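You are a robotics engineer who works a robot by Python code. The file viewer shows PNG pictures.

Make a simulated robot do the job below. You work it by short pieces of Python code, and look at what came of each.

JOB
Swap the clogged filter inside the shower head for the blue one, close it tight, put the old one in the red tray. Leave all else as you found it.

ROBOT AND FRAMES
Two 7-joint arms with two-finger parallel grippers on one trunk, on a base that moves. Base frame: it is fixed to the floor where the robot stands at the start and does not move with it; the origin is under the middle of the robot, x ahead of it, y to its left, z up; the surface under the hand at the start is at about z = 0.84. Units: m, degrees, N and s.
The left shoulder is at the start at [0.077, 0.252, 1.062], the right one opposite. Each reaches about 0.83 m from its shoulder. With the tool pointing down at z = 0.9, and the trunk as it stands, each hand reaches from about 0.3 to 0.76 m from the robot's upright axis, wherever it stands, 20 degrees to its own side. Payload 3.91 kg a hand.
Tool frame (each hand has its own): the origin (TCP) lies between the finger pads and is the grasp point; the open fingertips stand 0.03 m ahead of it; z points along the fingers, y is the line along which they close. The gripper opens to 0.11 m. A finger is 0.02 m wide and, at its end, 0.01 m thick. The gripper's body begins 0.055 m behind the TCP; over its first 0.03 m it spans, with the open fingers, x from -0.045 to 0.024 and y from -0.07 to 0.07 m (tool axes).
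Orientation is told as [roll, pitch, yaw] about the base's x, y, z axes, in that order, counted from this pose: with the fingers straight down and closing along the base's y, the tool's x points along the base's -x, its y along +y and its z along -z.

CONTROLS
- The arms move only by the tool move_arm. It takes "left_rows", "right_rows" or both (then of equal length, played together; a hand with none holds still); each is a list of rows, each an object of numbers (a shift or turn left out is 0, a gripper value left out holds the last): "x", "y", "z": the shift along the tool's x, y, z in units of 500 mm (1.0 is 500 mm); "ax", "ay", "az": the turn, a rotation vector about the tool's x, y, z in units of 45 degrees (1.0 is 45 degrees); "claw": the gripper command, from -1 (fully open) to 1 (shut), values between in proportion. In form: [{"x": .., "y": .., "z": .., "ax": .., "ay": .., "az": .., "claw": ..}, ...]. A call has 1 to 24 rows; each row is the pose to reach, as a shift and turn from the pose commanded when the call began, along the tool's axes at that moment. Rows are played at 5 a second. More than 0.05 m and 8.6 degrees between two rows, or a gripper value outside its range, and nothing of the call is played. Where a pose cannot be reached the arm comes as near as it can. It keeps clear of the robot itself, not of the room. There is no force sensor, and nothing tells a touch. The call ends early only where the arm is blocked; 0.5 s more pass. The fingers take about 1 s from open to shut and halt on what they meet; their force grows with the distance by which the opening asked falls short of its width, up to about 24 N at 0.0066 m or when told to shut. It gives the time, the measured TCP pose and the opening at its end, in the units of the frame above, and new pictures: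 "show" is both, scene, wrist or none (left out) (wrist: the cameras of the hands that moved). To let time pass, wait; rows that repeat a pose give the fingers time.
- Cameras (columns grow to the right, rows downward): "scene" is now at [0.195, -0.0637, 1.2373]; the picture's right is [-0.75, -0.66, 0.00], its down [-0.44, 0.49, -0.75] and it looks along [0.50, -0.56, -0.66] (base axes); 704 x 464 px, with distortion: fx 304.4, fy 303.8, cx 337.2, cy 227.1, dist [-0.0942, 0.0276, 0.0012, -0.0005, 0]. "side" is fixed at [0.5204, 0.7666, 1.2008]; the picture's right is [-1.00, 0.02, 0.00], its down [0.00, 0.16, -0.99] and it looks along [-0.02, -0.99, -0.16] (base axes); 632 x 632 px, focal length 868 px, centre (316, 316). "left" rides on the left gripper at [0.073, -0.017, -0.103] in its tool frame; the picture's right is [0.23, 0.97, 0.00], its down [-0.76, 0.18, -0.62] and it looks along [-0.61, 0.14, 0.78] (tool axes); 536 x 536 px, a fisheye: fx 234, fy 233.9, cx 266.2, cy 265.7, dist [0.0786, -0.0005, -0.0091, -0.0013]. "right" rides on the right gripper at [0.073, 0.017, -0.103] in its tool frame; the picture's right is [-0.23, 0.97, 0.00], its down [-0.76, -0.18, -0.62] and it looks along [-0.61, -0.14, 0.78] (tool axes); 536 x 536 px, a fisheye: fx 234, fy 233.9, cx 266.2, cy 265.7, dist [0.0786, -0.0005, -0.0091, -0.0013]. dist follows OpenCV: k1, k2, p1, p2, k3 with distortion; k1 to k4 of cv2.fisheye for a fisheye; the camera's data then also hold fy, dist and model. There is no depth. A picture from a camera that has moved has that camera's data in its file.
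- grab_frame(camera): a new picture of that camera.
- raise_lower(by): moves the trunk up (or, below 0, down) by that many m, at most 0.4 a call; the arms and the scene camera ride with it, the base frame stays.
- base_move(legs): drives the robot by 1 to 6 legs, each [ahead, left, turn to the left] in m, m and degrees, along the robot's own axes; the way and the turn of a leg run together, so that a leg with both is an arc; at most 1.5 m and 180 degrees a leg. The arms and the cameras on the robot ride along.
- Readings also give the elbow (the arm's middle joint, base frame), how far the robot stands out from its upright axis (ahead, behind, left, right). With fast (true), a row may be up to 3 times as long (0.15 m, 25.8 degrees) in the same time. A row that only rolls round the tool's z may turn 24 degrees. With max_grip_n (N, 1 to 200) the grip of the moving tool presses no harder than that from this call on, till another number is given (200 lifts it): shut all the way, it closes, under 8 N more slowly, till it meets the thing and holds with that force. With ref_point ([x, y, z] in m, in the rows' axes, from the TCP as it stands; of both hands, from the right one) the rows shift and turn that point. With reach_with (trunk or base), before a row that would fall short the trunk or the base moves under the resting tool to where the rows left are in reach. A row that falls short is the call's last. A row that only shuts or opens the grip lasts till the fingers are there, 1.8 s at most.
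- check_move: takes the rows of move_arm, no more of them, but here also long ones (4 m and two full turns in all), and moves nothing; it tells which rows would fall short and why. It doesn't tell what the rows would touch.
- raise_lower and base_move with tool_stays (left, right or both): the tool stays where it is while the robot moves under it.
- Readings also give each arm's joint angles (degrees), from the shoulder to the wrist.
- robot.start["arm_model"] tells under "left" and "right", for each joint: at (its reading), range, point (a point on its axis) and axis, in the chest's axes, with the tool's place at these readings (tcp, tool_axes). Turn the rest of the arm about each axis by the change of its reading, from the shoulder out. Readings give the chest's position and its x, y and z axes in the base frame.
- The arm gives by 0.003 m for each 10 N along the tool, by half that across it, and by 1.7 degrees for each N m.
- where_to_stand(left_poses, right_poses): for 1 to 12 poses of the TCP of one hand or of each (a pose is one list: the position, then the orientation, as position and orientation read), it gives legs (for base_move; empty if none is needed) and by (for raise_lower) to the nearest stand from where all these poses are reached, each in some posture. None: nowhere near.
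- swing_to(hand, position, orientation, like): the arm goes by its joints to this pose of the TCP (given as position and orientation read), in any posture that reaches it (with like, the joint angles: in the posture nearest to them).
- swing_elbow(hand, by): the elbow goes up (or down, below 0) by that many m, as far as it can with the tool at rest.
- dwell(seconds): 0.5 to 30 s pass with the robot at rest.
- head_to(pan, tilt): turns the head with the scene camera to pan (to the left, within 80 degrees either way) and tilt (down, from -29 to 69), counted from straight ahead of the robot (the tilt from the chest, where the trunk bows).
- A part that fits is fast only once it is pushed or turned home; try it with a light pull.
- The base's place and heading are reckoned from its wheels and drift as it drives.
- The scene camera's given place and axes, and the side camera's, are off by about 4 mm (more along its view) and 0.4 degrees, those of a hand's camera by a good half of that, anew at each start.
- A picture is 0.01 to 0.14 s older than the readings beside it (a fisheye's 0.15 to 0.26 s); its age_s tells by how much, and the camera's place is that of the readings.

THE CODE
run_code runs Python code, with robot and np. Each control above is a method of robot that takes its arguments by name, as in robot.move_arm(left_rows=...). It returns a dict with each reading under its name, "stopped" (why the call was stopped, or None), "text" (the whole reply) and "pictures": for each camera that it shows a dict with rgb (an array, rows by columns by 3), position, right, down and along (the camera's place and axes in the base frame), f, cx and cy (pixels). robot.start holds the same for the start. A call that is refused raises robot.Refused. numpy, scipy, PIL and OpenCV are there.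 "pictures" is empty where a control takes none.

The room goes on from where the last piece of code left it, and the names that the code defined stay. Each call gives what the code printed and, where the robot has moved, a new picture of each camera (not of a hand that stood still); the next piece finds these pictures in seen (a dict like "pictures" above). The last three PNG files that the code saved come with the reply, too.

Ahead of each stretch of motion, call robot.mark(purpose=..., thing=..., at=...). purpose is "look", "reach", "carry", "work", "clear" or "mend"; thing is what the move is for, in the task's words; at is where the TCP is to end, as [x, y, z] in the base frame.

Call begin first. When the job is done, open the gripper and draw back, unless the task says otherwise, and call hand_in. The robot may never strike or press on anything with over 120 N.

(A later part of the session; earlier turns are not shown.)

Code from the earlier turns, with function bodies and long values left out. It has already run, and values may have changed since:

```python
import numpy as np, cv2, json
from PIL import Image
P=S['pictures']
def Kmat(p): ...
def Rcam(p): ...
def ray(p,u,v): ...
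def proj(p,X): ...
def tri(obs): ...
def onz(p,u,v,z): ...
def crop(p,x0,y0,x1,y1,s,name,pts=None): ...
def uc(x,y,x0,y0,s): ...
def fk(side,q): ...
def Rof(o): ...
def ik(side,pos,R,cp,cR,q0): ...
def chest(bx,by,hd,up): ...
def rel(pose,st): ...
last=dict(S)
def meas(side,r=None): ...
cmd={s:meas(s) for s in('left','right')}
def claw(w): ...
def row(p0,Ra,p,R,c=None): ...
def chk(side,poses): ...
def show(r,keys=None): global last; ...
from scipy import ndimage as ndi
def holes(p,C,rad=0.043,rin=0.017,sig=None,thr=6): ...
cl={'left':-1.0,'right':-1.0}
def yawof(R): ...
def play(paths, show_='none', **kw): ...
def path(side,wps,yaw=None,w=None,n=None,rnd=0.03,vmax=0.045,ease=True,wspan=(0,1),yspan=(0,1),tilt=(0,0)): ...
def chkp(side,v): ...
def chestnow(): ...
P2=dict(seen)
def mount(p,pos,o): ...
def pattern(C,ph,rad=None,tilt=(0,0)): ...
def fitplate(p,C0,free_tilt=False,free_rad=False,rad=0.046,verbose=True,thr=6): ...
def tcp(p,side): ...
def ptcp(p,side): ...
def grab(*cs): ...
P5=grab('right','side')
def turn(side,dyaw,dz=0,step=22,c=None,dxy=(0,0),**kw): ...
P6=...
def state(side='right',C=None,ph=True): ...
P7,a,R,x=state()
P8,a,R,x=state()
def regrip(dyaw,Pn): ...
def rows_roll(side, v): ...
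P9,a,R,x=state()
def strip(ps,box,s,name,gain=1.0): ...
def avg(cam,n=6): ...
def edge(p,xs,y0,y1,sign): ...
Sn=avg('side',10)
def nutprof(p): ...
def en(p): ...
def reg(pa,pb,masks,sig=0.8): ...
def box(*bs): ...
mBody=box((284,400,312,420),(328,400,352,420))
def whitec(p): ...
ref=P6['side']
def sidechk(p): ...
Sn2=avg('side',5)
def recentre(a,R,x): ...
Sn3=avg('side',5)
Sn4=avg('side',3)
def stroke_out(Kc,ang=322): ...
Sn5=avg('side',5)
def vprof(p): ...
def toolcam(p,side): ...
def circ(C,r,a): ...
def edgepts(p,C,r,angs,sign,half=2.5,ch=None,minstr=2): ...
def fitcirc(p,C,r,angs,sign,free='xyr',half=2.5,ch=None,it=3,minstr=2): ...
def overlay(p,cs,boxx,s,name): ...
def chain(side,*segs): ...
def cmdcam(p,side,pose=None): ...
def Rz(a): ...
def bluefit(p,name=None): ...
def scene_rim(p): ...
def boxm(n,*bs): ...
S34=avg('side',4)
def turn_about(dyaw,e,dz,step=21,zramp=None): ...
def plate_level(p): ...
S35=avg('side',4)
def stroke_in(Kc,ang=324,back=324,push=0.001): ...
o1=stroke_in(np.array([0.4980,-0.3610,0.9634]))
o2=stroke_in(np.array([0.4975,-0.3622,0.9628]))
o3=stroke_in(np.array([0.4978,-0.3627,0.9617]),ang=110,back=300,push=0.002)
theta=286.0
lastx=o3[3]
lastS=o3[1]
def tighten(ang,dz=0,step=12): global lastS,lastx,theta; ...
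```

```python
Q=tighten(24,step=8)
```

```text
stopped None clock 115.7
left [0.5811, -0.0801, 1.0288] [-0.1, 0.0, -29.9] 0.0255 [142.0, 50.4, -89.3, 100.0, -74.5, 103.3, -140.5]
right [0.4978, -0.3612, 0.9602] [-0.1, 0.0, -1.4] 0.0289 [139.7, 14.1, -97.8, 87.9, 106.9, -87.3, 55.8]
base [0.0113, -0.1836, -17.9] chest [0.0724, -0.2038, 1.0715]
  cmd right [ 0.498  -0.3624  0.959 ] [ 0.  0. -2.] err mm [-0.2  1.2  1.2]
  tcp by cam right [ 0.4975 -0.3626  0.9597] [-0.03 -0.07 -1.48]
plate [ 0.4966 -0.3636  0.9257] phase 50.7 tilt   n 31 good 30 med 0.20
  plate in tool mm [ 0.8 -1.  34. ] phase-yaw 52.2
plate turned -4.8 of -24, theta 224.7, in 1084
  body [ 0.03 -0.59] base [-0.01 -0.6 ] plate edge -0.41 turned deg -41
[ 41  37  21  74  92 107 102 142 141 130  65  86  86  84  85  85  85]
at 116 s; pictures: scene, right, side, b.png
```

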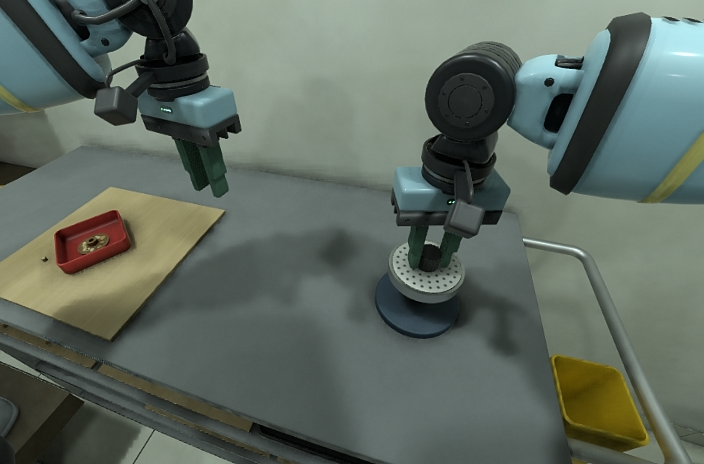

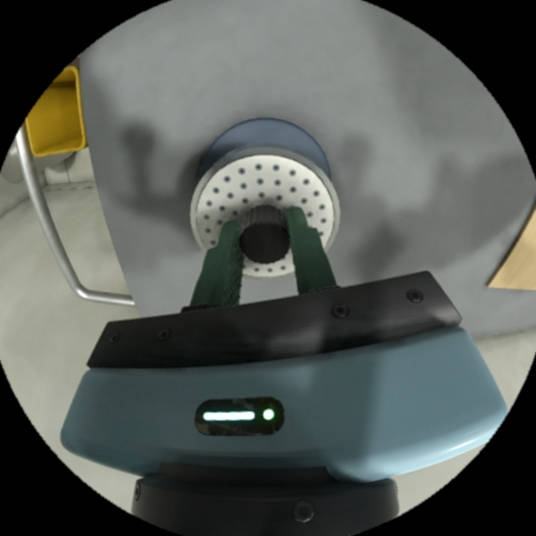

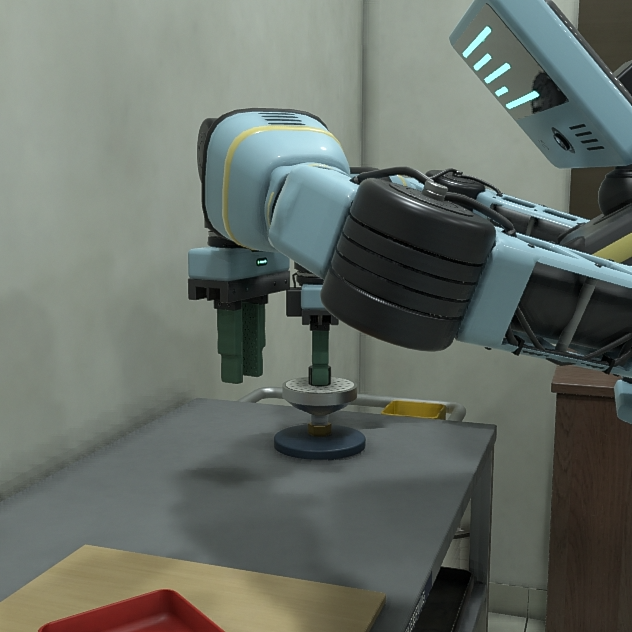

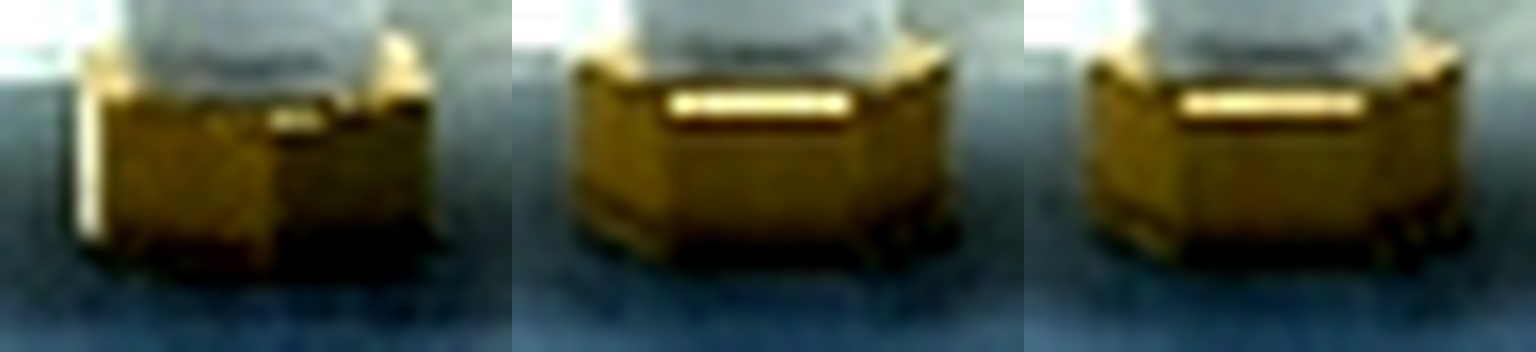

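```python
def holeshift(p,ph,zguess,dy0):
    g=p['rgb'].astype(float).mean(2);W=ndi.grey_closing(g,size=(3,7));D=np.clip(W-g,0,None)/np.maximum(W,1)
    q=proj(p,pattern(np.array([0.4976,-0.361,0.93]),ph,np.array([0.0213,0.0302,0.039])))
    q0=proj(p,[[0.4976,-0.361,0.93]])[0];q=q-q0+[319.6,384.0]
    Dm=ndi.gaussian_filter(D,(0.55,0.9))
    ok=(ndi.minimum_filter(W,size=(3,5))>85)
    best=None;sel=None
    for it in range(2):
        sc=[]
        dxs=np.arange(-1.5,1.51,0.1);dys=np.arange(-1.2,1.21,0.04)+dy0
        if sel is None: sel=ok[np.round(q[:,1]+dy0).astype(int),np.round(q[:,0]).astype(int)]
        M=np.array([[ndi.map_coordinates(Dm,[q[sel,1]+dy,q[sel,0]+dx],order=3).sum() for dx in dxs] for dy in dys]) if it==0 else M
        i,j=np.unravel_index(M.argmax(),M.shape)
    return dxs[j],dys[i],sel.sum()
Dm=None
_mc=ndi.map_coordinates
def holeshift(p,ph,dy0):
    g=p['rgb'][360:410,270:370].astype(float).mean(2);W=ndi.grey_closing(g,size=(3,7));D=np.clip(W-g,0,None)/np.maximum(W,1)
    q=proj(p,pattern(np.array([0.4976,-0.361,0.93]),ph,np.array([0.0213,0.0302,0.039])))
    q=q-proj(p,[[0.4976,-0.361,0.93]])[0]+[319.6-270,384.0-360]
    Dm=ndi.spline_filter(ndi.gaussian_filter(D,(0.6,0.9)));ok=ndi.minimum_filter(W,size=(3,5))>85
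    sel=ok[np.round(q[:,1]+dy0).astype(int),np.round(q[:,0]).astype(int)]
    dxs=np.arange(-1.5,1.51,0.1);dys=np.arange(-1.2,1.21,0.02)+dy0
    M=np.array([[_mc(Dm,[q[sel,1]+dy,q[sel,0]+dx],order=3,prefilter=False).sum() for dx in dxs] for dy in dys])
    i,j=np.unravel_index(M.argmax(),M.shape);return dxs[j],dys[i],sel.sum()
data=[('P0',P['side'],0,0,0),('P5',P5['side'],0,0,0),('P6',P6['side'],21.6,21.6,0),('P7',P7['side'],110,110,0),('P8',P8['side'],320,320,0),('P9',P9['side'],320.2,320,0),
 ('Sn',Sn,642.6,638,1),('Sn2',Sn2,642.6,638,1),('Sn3',Sn3,964.9,959,1),('Sn4',Sn4,965,959,1),
 ('rest',Sn5,1288.3,1080,0),('S34',S34,1308.9,1080,0),('S35',S35,1044.4,816,0),('o1',o1[1],720.5,492,0),('o2',o2[1],396,167,0),('o3',o3[1],286,57,0),('end',lastS,224.7,-4,0)]
rowsd=[]
for nm,p,th,relr,unk in data:
    b=reg(ref,p,mBody);dy0=1.7-relr*0.00264+b[1]
    dx,dy,n=holeshift(p,6+th,dy0);rowsd.append((relr,dy-b[1],unk));print(nm,relr,'dx %.1f dy %.2f n %d body %.2f  rel %.2f'%(dx,dy,n,b[1],dy-b[1]))
rd=np.array(rowsd);k=rd[:,2]==0;co=np.polyfit(rd[k,0],rd[k,1],1);print(co,'rms deg',np.std((rd[k,1]-np.polyval(co,rd[k,0]))/co[0]))
print('known',((rd[k,1]-np.polyval(co,rd[k,0]))/co[0]).round())
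print('in doubt (0: stand turned 4 deg, -60: 64 deg)',((rd[~k,1]-np.polyval(co,rd[~k,0]))/co[0]).round())
```

```text
P0 0 dx -0.3 dy 0.39 n 43 body -0.11  rel 0.50
P5 0 dx -0.3 dy 0.51 n 36 body 0.01  rel 0.50
P6 21.6 dx -0.5 dy 0.44 n 34 body 0.00  rel 0.44
P7 110 dx -0.3 dy 0.21 n 42 body -0.00  rel 0.21
P8 320 dx -0.2 dy -0.32 n 39 body 0.02  rel -0.34
P9 320 dx -0.2 dy -0.31 n 36 body 0.03  rel -0.34
Sn 638 dx -0.2 dy -1.66 n 38 body -0.48  rel -1.18
Sn2 638 dx -0.3 dy -1.63 n 34 body -0.44  rel -1.18
Sn3 959 dx 0.2 dy -2.56 n 40 body -0.53  rel -2.03
Sn4 959 dx 0.3 dy -2.56 n 40 body -0.53  rel -2.03
rest 1080 dx 0.4 dy -2.89 n 42 body -0.54  rel -2.35
S34 1080 dx -0.1 dy -2.86 n 41 body -0.50  rel -2.35
S35 816 dx 0.0 dy -2.14 n 35 body -0.49  rel -1.65
o1 492 dx -0.2 dy -1.32 n 37 body -0.52  rel -0.80
o2 167 dx -0.2 dy -0.53 n 36 body -0.59  rel 0.06
o3 57 dx -0.3 dy -0.21 n 36 body -0.56  rel 0.35
end -4 dx -0.2 dy -0.07 n 41 body -0.59  rel 0.51
[-0.0026  0.5   ] rms deg 1.17641564360816e-13
known [-0.  0.  0. -0. -0. -0. -0. -0. -0. -0. -0. -0.  0.]
in doubt (0: stand turned 4 deg, -60: 64 deg) [-0. -0. -0. -0.]
at 116 s; pictures: none, as the robot has not moved
```

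```python
rowsd=[]
for nm,p,th,relr,unk in data:
    b=reg(ref,p,mBody);dy0=-0.9-relr*0.00264+b[1]
    dx,dy,n=holeshift(p,6+th,dy0);rowsd.append((relr,dy-b[1],unk));print(nm,relr,'dx %.1f dy %.2f (from guess %.2f) n %d body %.2f  rel %.2f'%(dx,dy,dy-dy0,n,b[1],dy-b[1]))
rd=np.array(rowsd);k=rd[:,2]==0;co=np.polyfit(rd[k,0],rd[k,1],1);print(co,'rms deg',np.std((rd[k,1]-np.polyval(co,rd[k,0]))/co[0]))
print('known',((rd[k,1]-np.polyval(co,rd[k,0]))/co[0]).round())
print('in doubt (0: stand turned 4 deg, -60: 64 deg)',((rd[~k,1]-np.polyval(co,rd[~k,0]))/co[0]).round())
```

```text
P0 0 dx -0.3 dy 0.09 (from guess 1.10) n 39 body -0.11  rel 0.20
P5 0 dx -0.3 dy 0.11 (from guess 1.00) n 32 body 0.01  rel 0.10
P6 21.6 dx -0.4 dy 0.00 (from guess 0.96) n 28 body 0.00  rel 0.00
P7 110 dx -0.3 dy -0.23 (from guess 0.96) n 39 body -0.00  rel -0.23
P8 320 dx -0.2 dy -0.76 (from guess 0.96) n 34 body 0.02  rel -0.78
P9 320 dx -0.2 dy -0.79 (from guess 0.92) n 29 body 0.03  rel -0.82
Sn 638 dx -0.2 dy -2.06 (from guess 1.00) n 32 body -0.48  rel -1.58
Sn2 638 dx -0.3 dy -2.05 (from guess 0.98) n 28 body -0.44  rel -1.60
Sn3 959 dx 0.3 dy -2.92 (from guess 1.04) n 33 body -0.53  rel -2.39
Sn4 959 dx 0.3 dy -2.92 (from guess 1.04) n 33 body -0.53  rel -2.39
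rest 1080 dx 0.4 dy -3.17 (from guess 1.12) n 39 body -0.54  rel -2.63
S34 1080 dx -0.1 dy -3.16 (from guess 1.10) n 36 body -0.50  rel -2.65
S35 816 dx 0.0 dy -2.42 (from guess 1.12) n 29 body -0.49  rel -1.93
o1 492 dx -0.1 dy -1.68 (from guess 1.04) n 31 body -0.52  rel -1.16
o2 167 dx -0.2 dy -0.87 (from guess 1.06) n 29 body -0.59  rel -0.28
o3 57 dx -0.3 dy -0.59 (from guess 1.02) n 29 body -0.56  rel -0.03
end -4 dx -0.2 dy -0.41 (from guess 1.06) n 40 body -0.59  rel 0.17
[-0.0025  0.1011] rms deg 21.59575884875762
known [-39.   0.  17.  20.  28.  43.  -8.  -0. -18.   2. -17.  -5. -23.]
in doubt (0: stand turned 4 deg, -60: 64 deg) [23. 31. 19. 19.]
at 116 s; pictures: none, as the robot has not moved
```

```python
p0,Ra=cmd['right'];e=np.array([-0.0018,0,0]);up=np.array([0,0,0.9630-p0[2]])
v=[(p0+up,Ra,1.0)]+[(p+up,R,c) for p,R,c in turn_about(-24,e,0,step=8)]
robot.mark(purpose='mend',thing='shower head stand heading',at=list(v[-1][0]))
r=play({'right':v})
Q,a,R,x=state();Sa=avg('side',4)
dth=(x[3]-lastx[3]+24+15)%60-15-24;theta+=dth
print('plate turned %.1f'%dth);sidechk(Sa);print(holeshift(Sa,6+theta,0.1+reg(ref,Sa,mBody)[1]))
Image.fromarray(np.hstack([en(P9['side']),en(lastS),en(Sa)])).save('b.png')
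strip([P6['side'],Sa],(270,350,370,465),7,'c.png',1.3)
lastx,lastS=x,Sa
```

```text
stopped None clock 116.9
left [0.5817, -0.08, 1.0291] [-0.1, 0.0, -29.9] 0.0255 [142.0, 50.4, -89.3, 100.0, -74.5, 103.3, -140.5]
right [0.4992, -0.3607, 0.9604] [0.0, 0.3, -25.6] 0.0289 [141.2, 13.6, -99.8, 87.4, 108.9, -85.9, 79.2]
base [0.0113, -0.1836, -17.9] chest [0.0726, -0.2039, 1.0717]
  cmd right [ 0.4982 -0.3616  0.963 ] [  0.   0. -26.] err mm [ 1.   0.9 -2.6]
  tcp by cam right [ 0.4991 -0.3604  0.9606] [  0.08   0.39 -25.74]
plate [ 0.4965 -0.3601  0.9257] phase 42.9 tilt   n 31 good 30 med 0.19
  plate in tool mm [ 2.2 -1.  34.9] phase-yaw 8.6
plate turned -7.8
  body [ 0.55 -0.32] base [ 0.4  -0.32] plate edge -0.21 turned deg -18
(np.float64(0.3000000000000016), np.float64(-0.21589996746531062), np.int64(37))
at 117 s; pictures: scene, right, side, b.png, c.png
```

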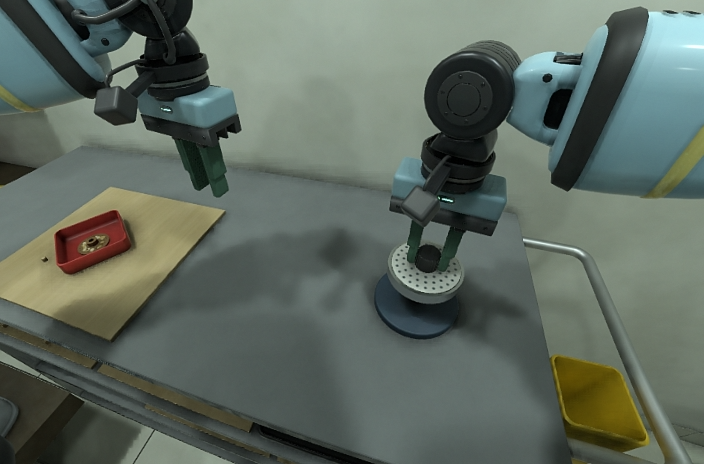

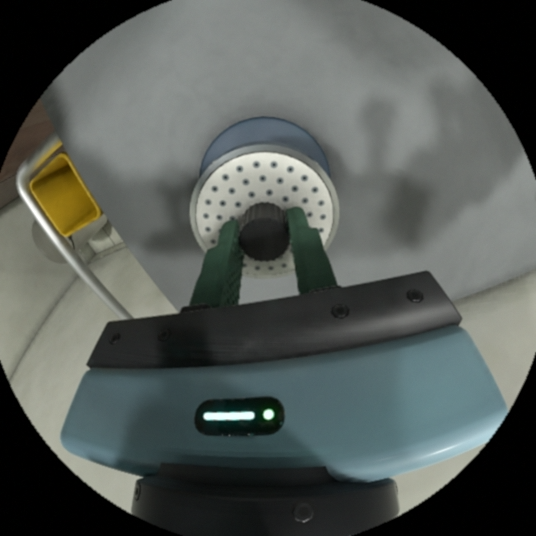

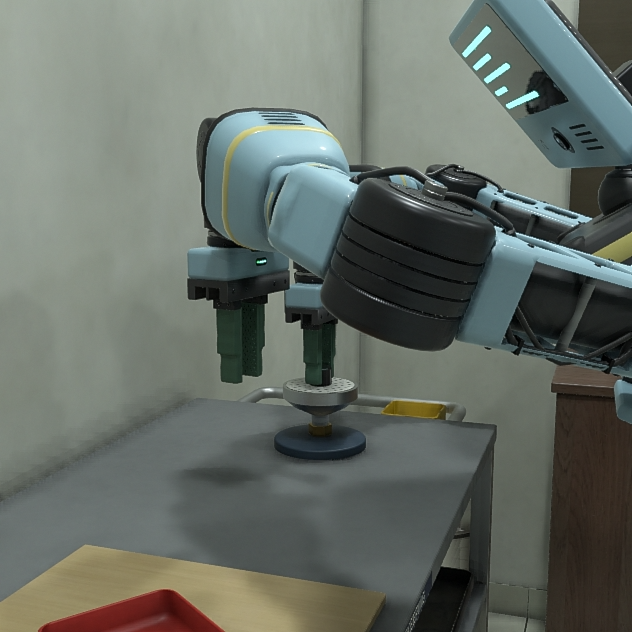

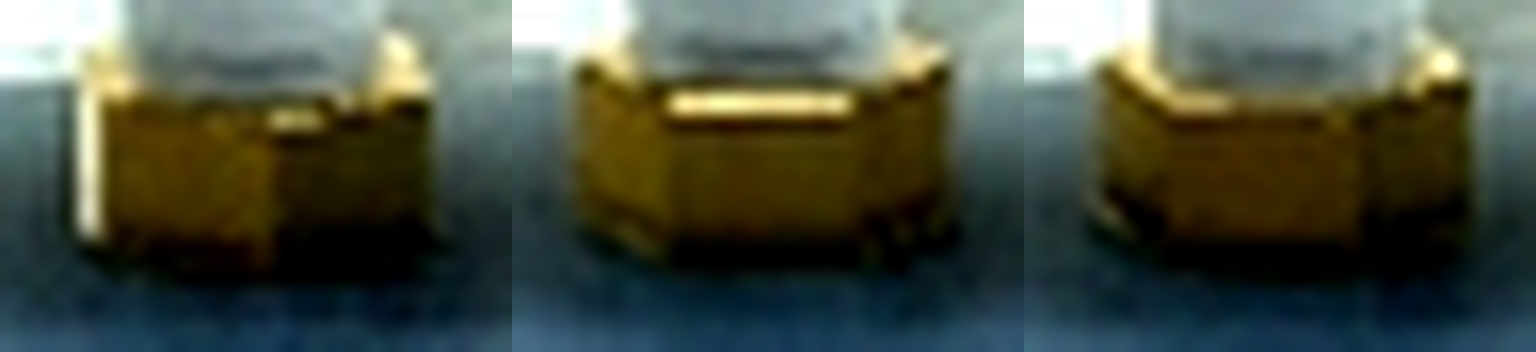

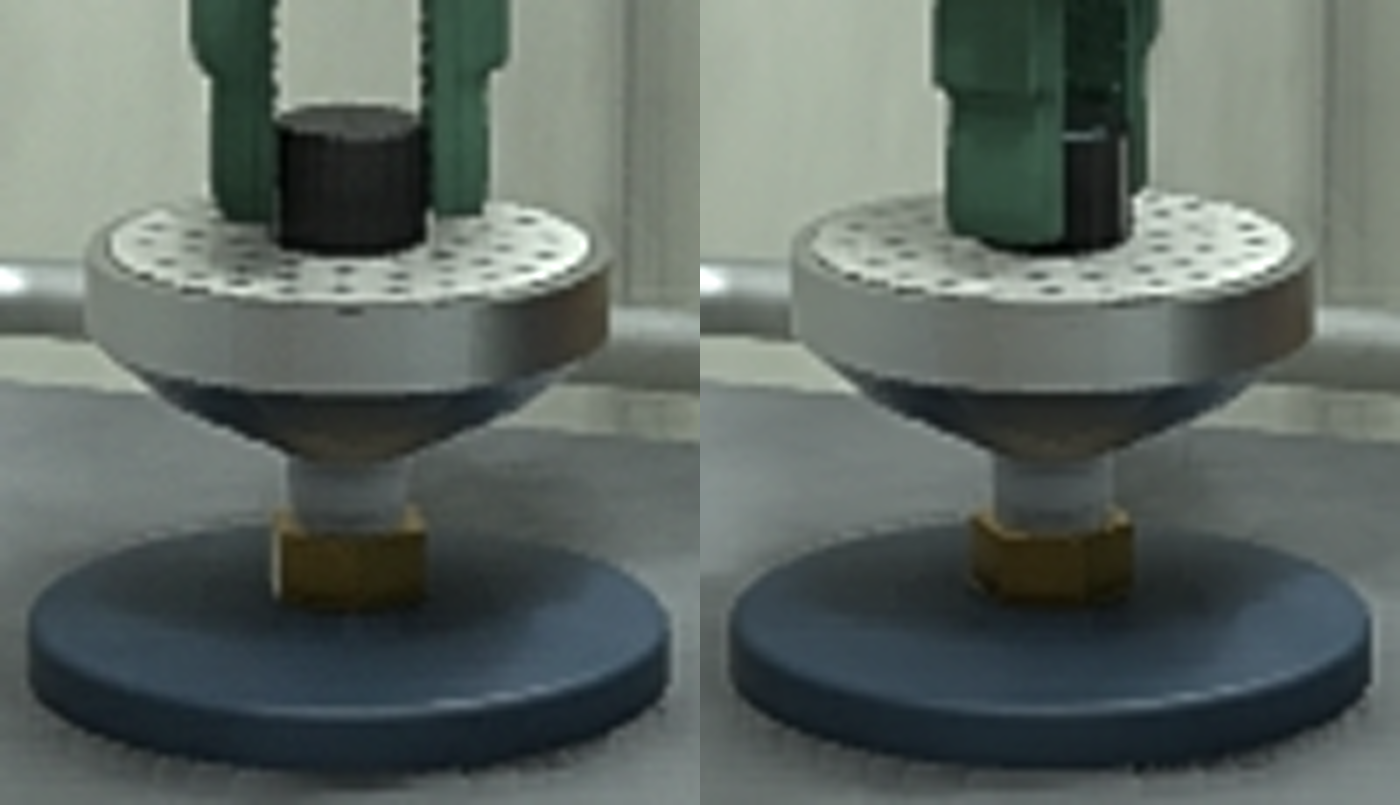

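```python
p0,Ra=cmd['right'];p1=np.array([p0[0],p0[1],0.9618]);END=[0.44,-0.47,1.05]
robot.mark(purpose='clear',thing='shower head',at=END)
r=play({'right':[(p1,Ra,claw(0.05))]})
if last['right_gripper_width']>0.04:
    vr=path('right',[[p1[0],p1[1],1.03],END],w=0.11,wspan=(0.1,0.9),vmax=0.035,rnd=0.03)
    n=len(vr);vl=[(cmd['left'][0],cmd['left'][1],cl['left']+(-1-cl['left'])*min(1,(i+1)/(n-2))) for i in range(n)]
    r=play({'right':vr,'left':vl})
    Sf=avg('side',5);Cf=avg('scene',3);Lf=avg('left',3)
    sidechk(Sf);b=reg(ref,Sf,mBody);print('plate against body now %.2f, at start 0.10 to 0.20 px'%(holeshift(Sf,6+theta,0.1+b[1])[1]-b[1]))
    fitplate(Cf,[0.491,-0.361,0.931],free_tilt=True)
    strip([P['side'],Sf],(270,355,370,465),7,'a.png',1.3)
    strip([P2['scene'],Cf],(370,230,475,340),7,'b.png',1.2)
    strip([P2['left'],Lf],(355,105,525,235),4,'c.png',1.0)
```

```text
stopped None clock 117.7
left [0.5814, -0.0799, 1.0291] [-0.1, 0.0, -29.9] 0.0255 [142.0, 50.4, -89.4, 100.0, -74.5, 103.2, -140.5]
right [0.4992, -0.3617, 0.9622] [0.1, 0.3, -26.2] 0.0501 [141.2, 13.6, -99.8, 87.3, 109.0, -85.9, 79.7]
base [0.0113, -0.1836, -17.9] chest [0.0724, -0.2038, 1.0718]
  cmd right [ 0.4982 -0.3616  0.9618] [  0.   0. -26.] err mm [ 1.  -0.1  0.4]
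stopped None clock 119.6
left [0.5816, -0.0795, 1.0294] [-0.1, 0.0, -29.9] 0.11 [142.2, 50.4, -89.2, 99.9, -74.4, 103.4, -140.6]
right [0.4395, -0.4688, 1.0503] [0.1, -0.2, -26.1] 0.1092 [150.0, 32.7, -95.6, 98.4, 114.2, -95.8, 74.0]
base [0.0114, -0.1836, -17.9] chest [0.0729, -0.2028, 1.0708]
  cmd right [ 0.44 -0.47  1.05] [  0.   0. -26.] err mm [-0.5  1.2  0.3]
  cmd left [ 0.58 -0.08  1.03] [  0.   0. -30.] err mm [ 1.6  0.5 -0.6]
  body [ 0.53 -0.34] base [ 0.43 -0.19] plate edge -0.11 turned deg -63
plate against body now 0.14, at start 0.10 to 0.20 px
plate [ 0.4905 -0.362   0.9311] phase 44.2 tilt [0.05 0.13]  n 48 good 43 med 0.14
at 120 s; pictures: scene, right, left, side, a.png, b.png, c.png
```

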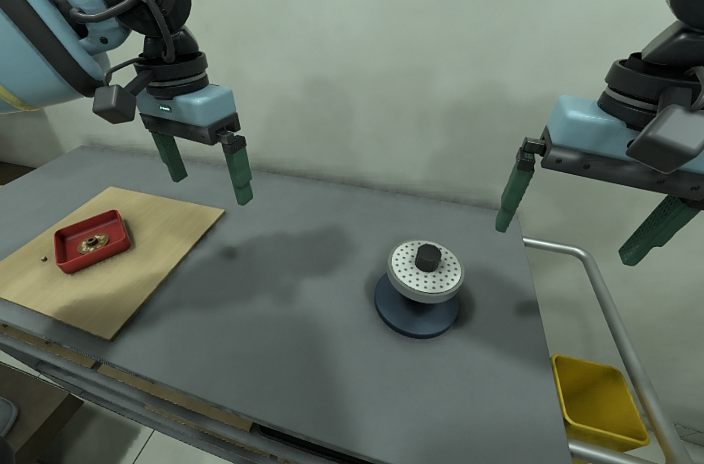

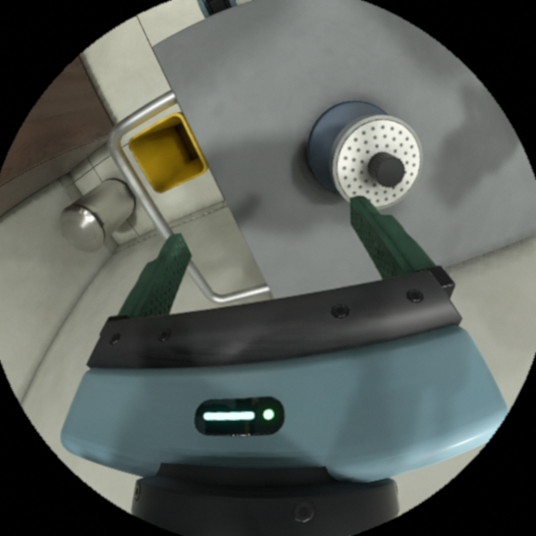

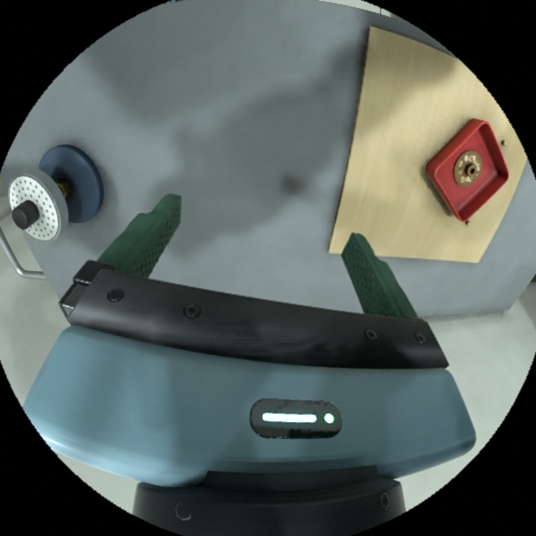

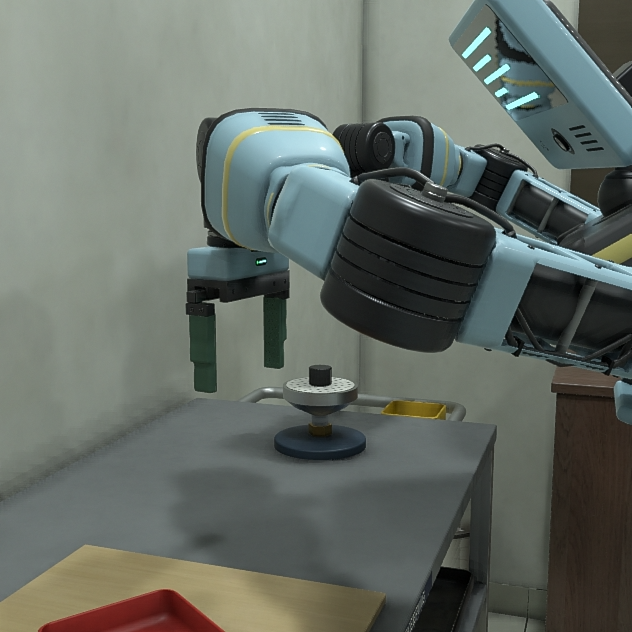

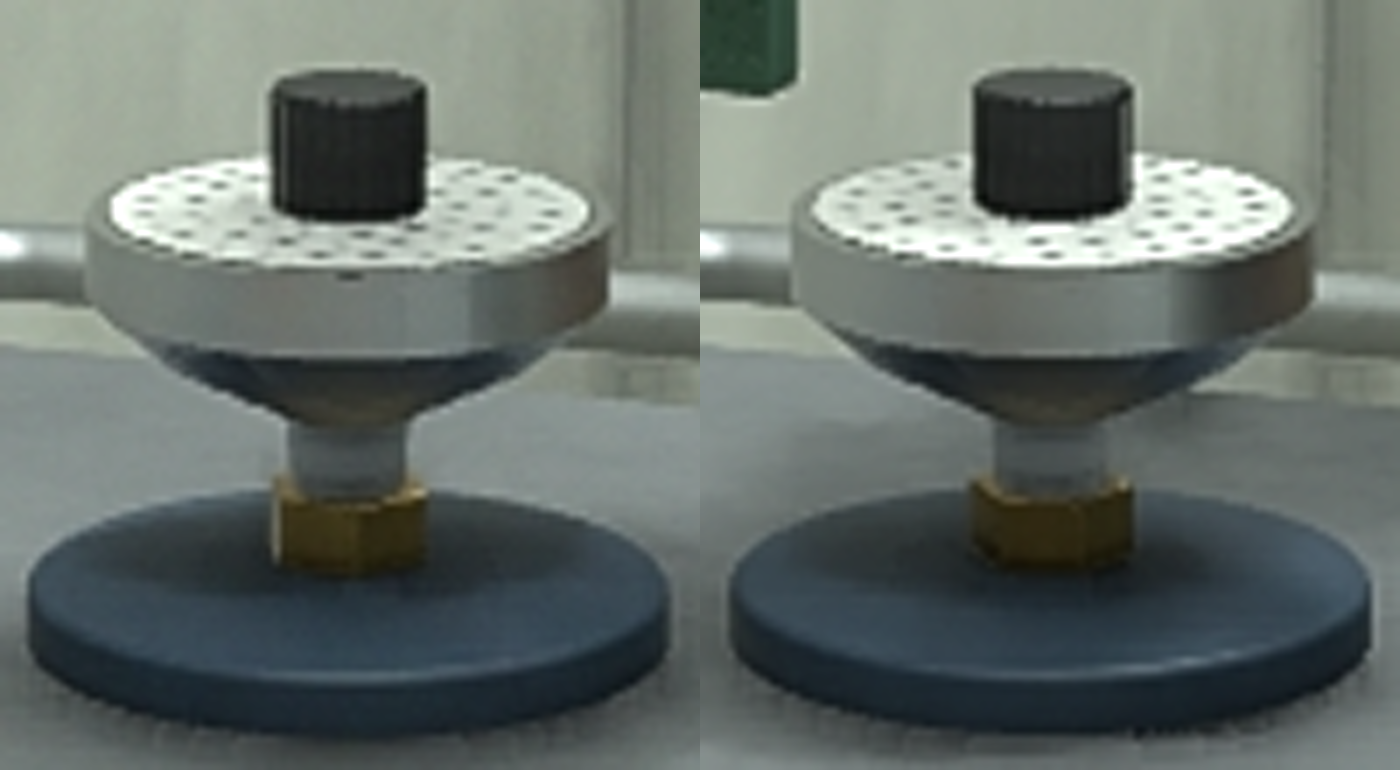

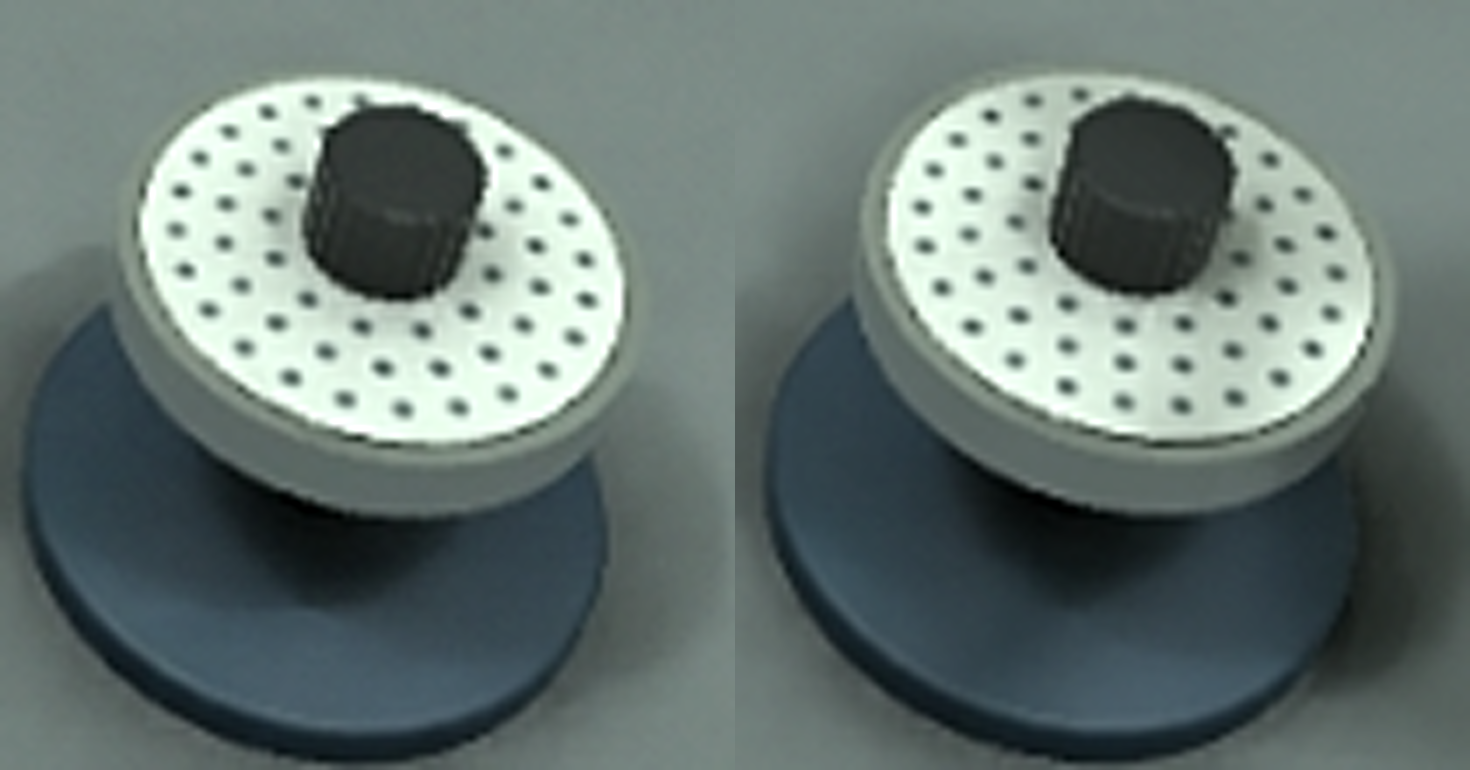

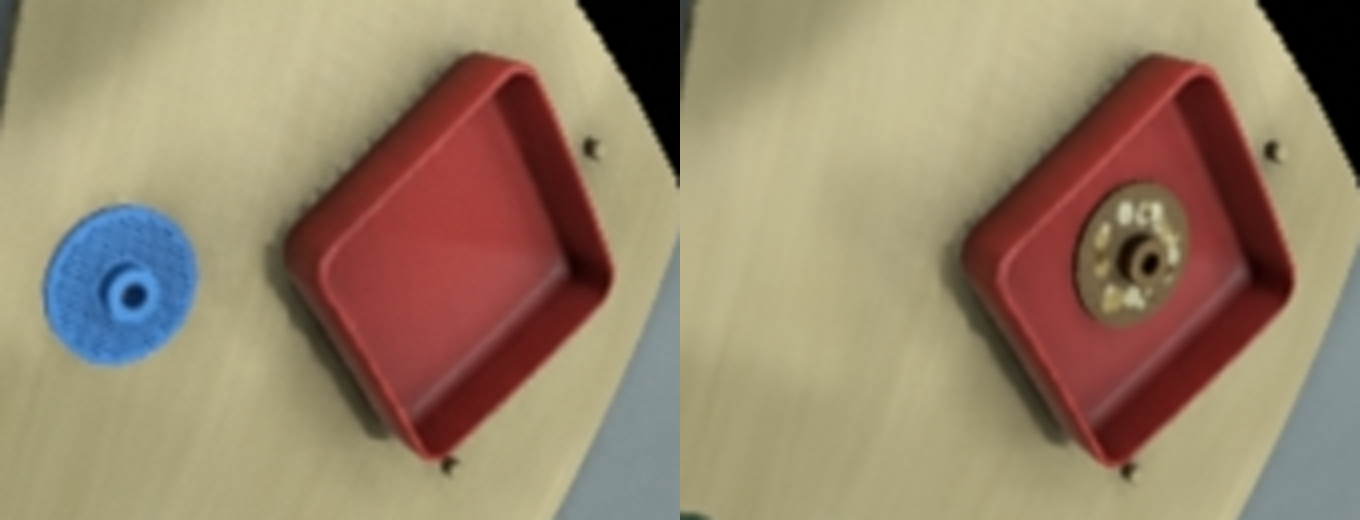

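Request:
hand_in()

```text
Handed in.
```

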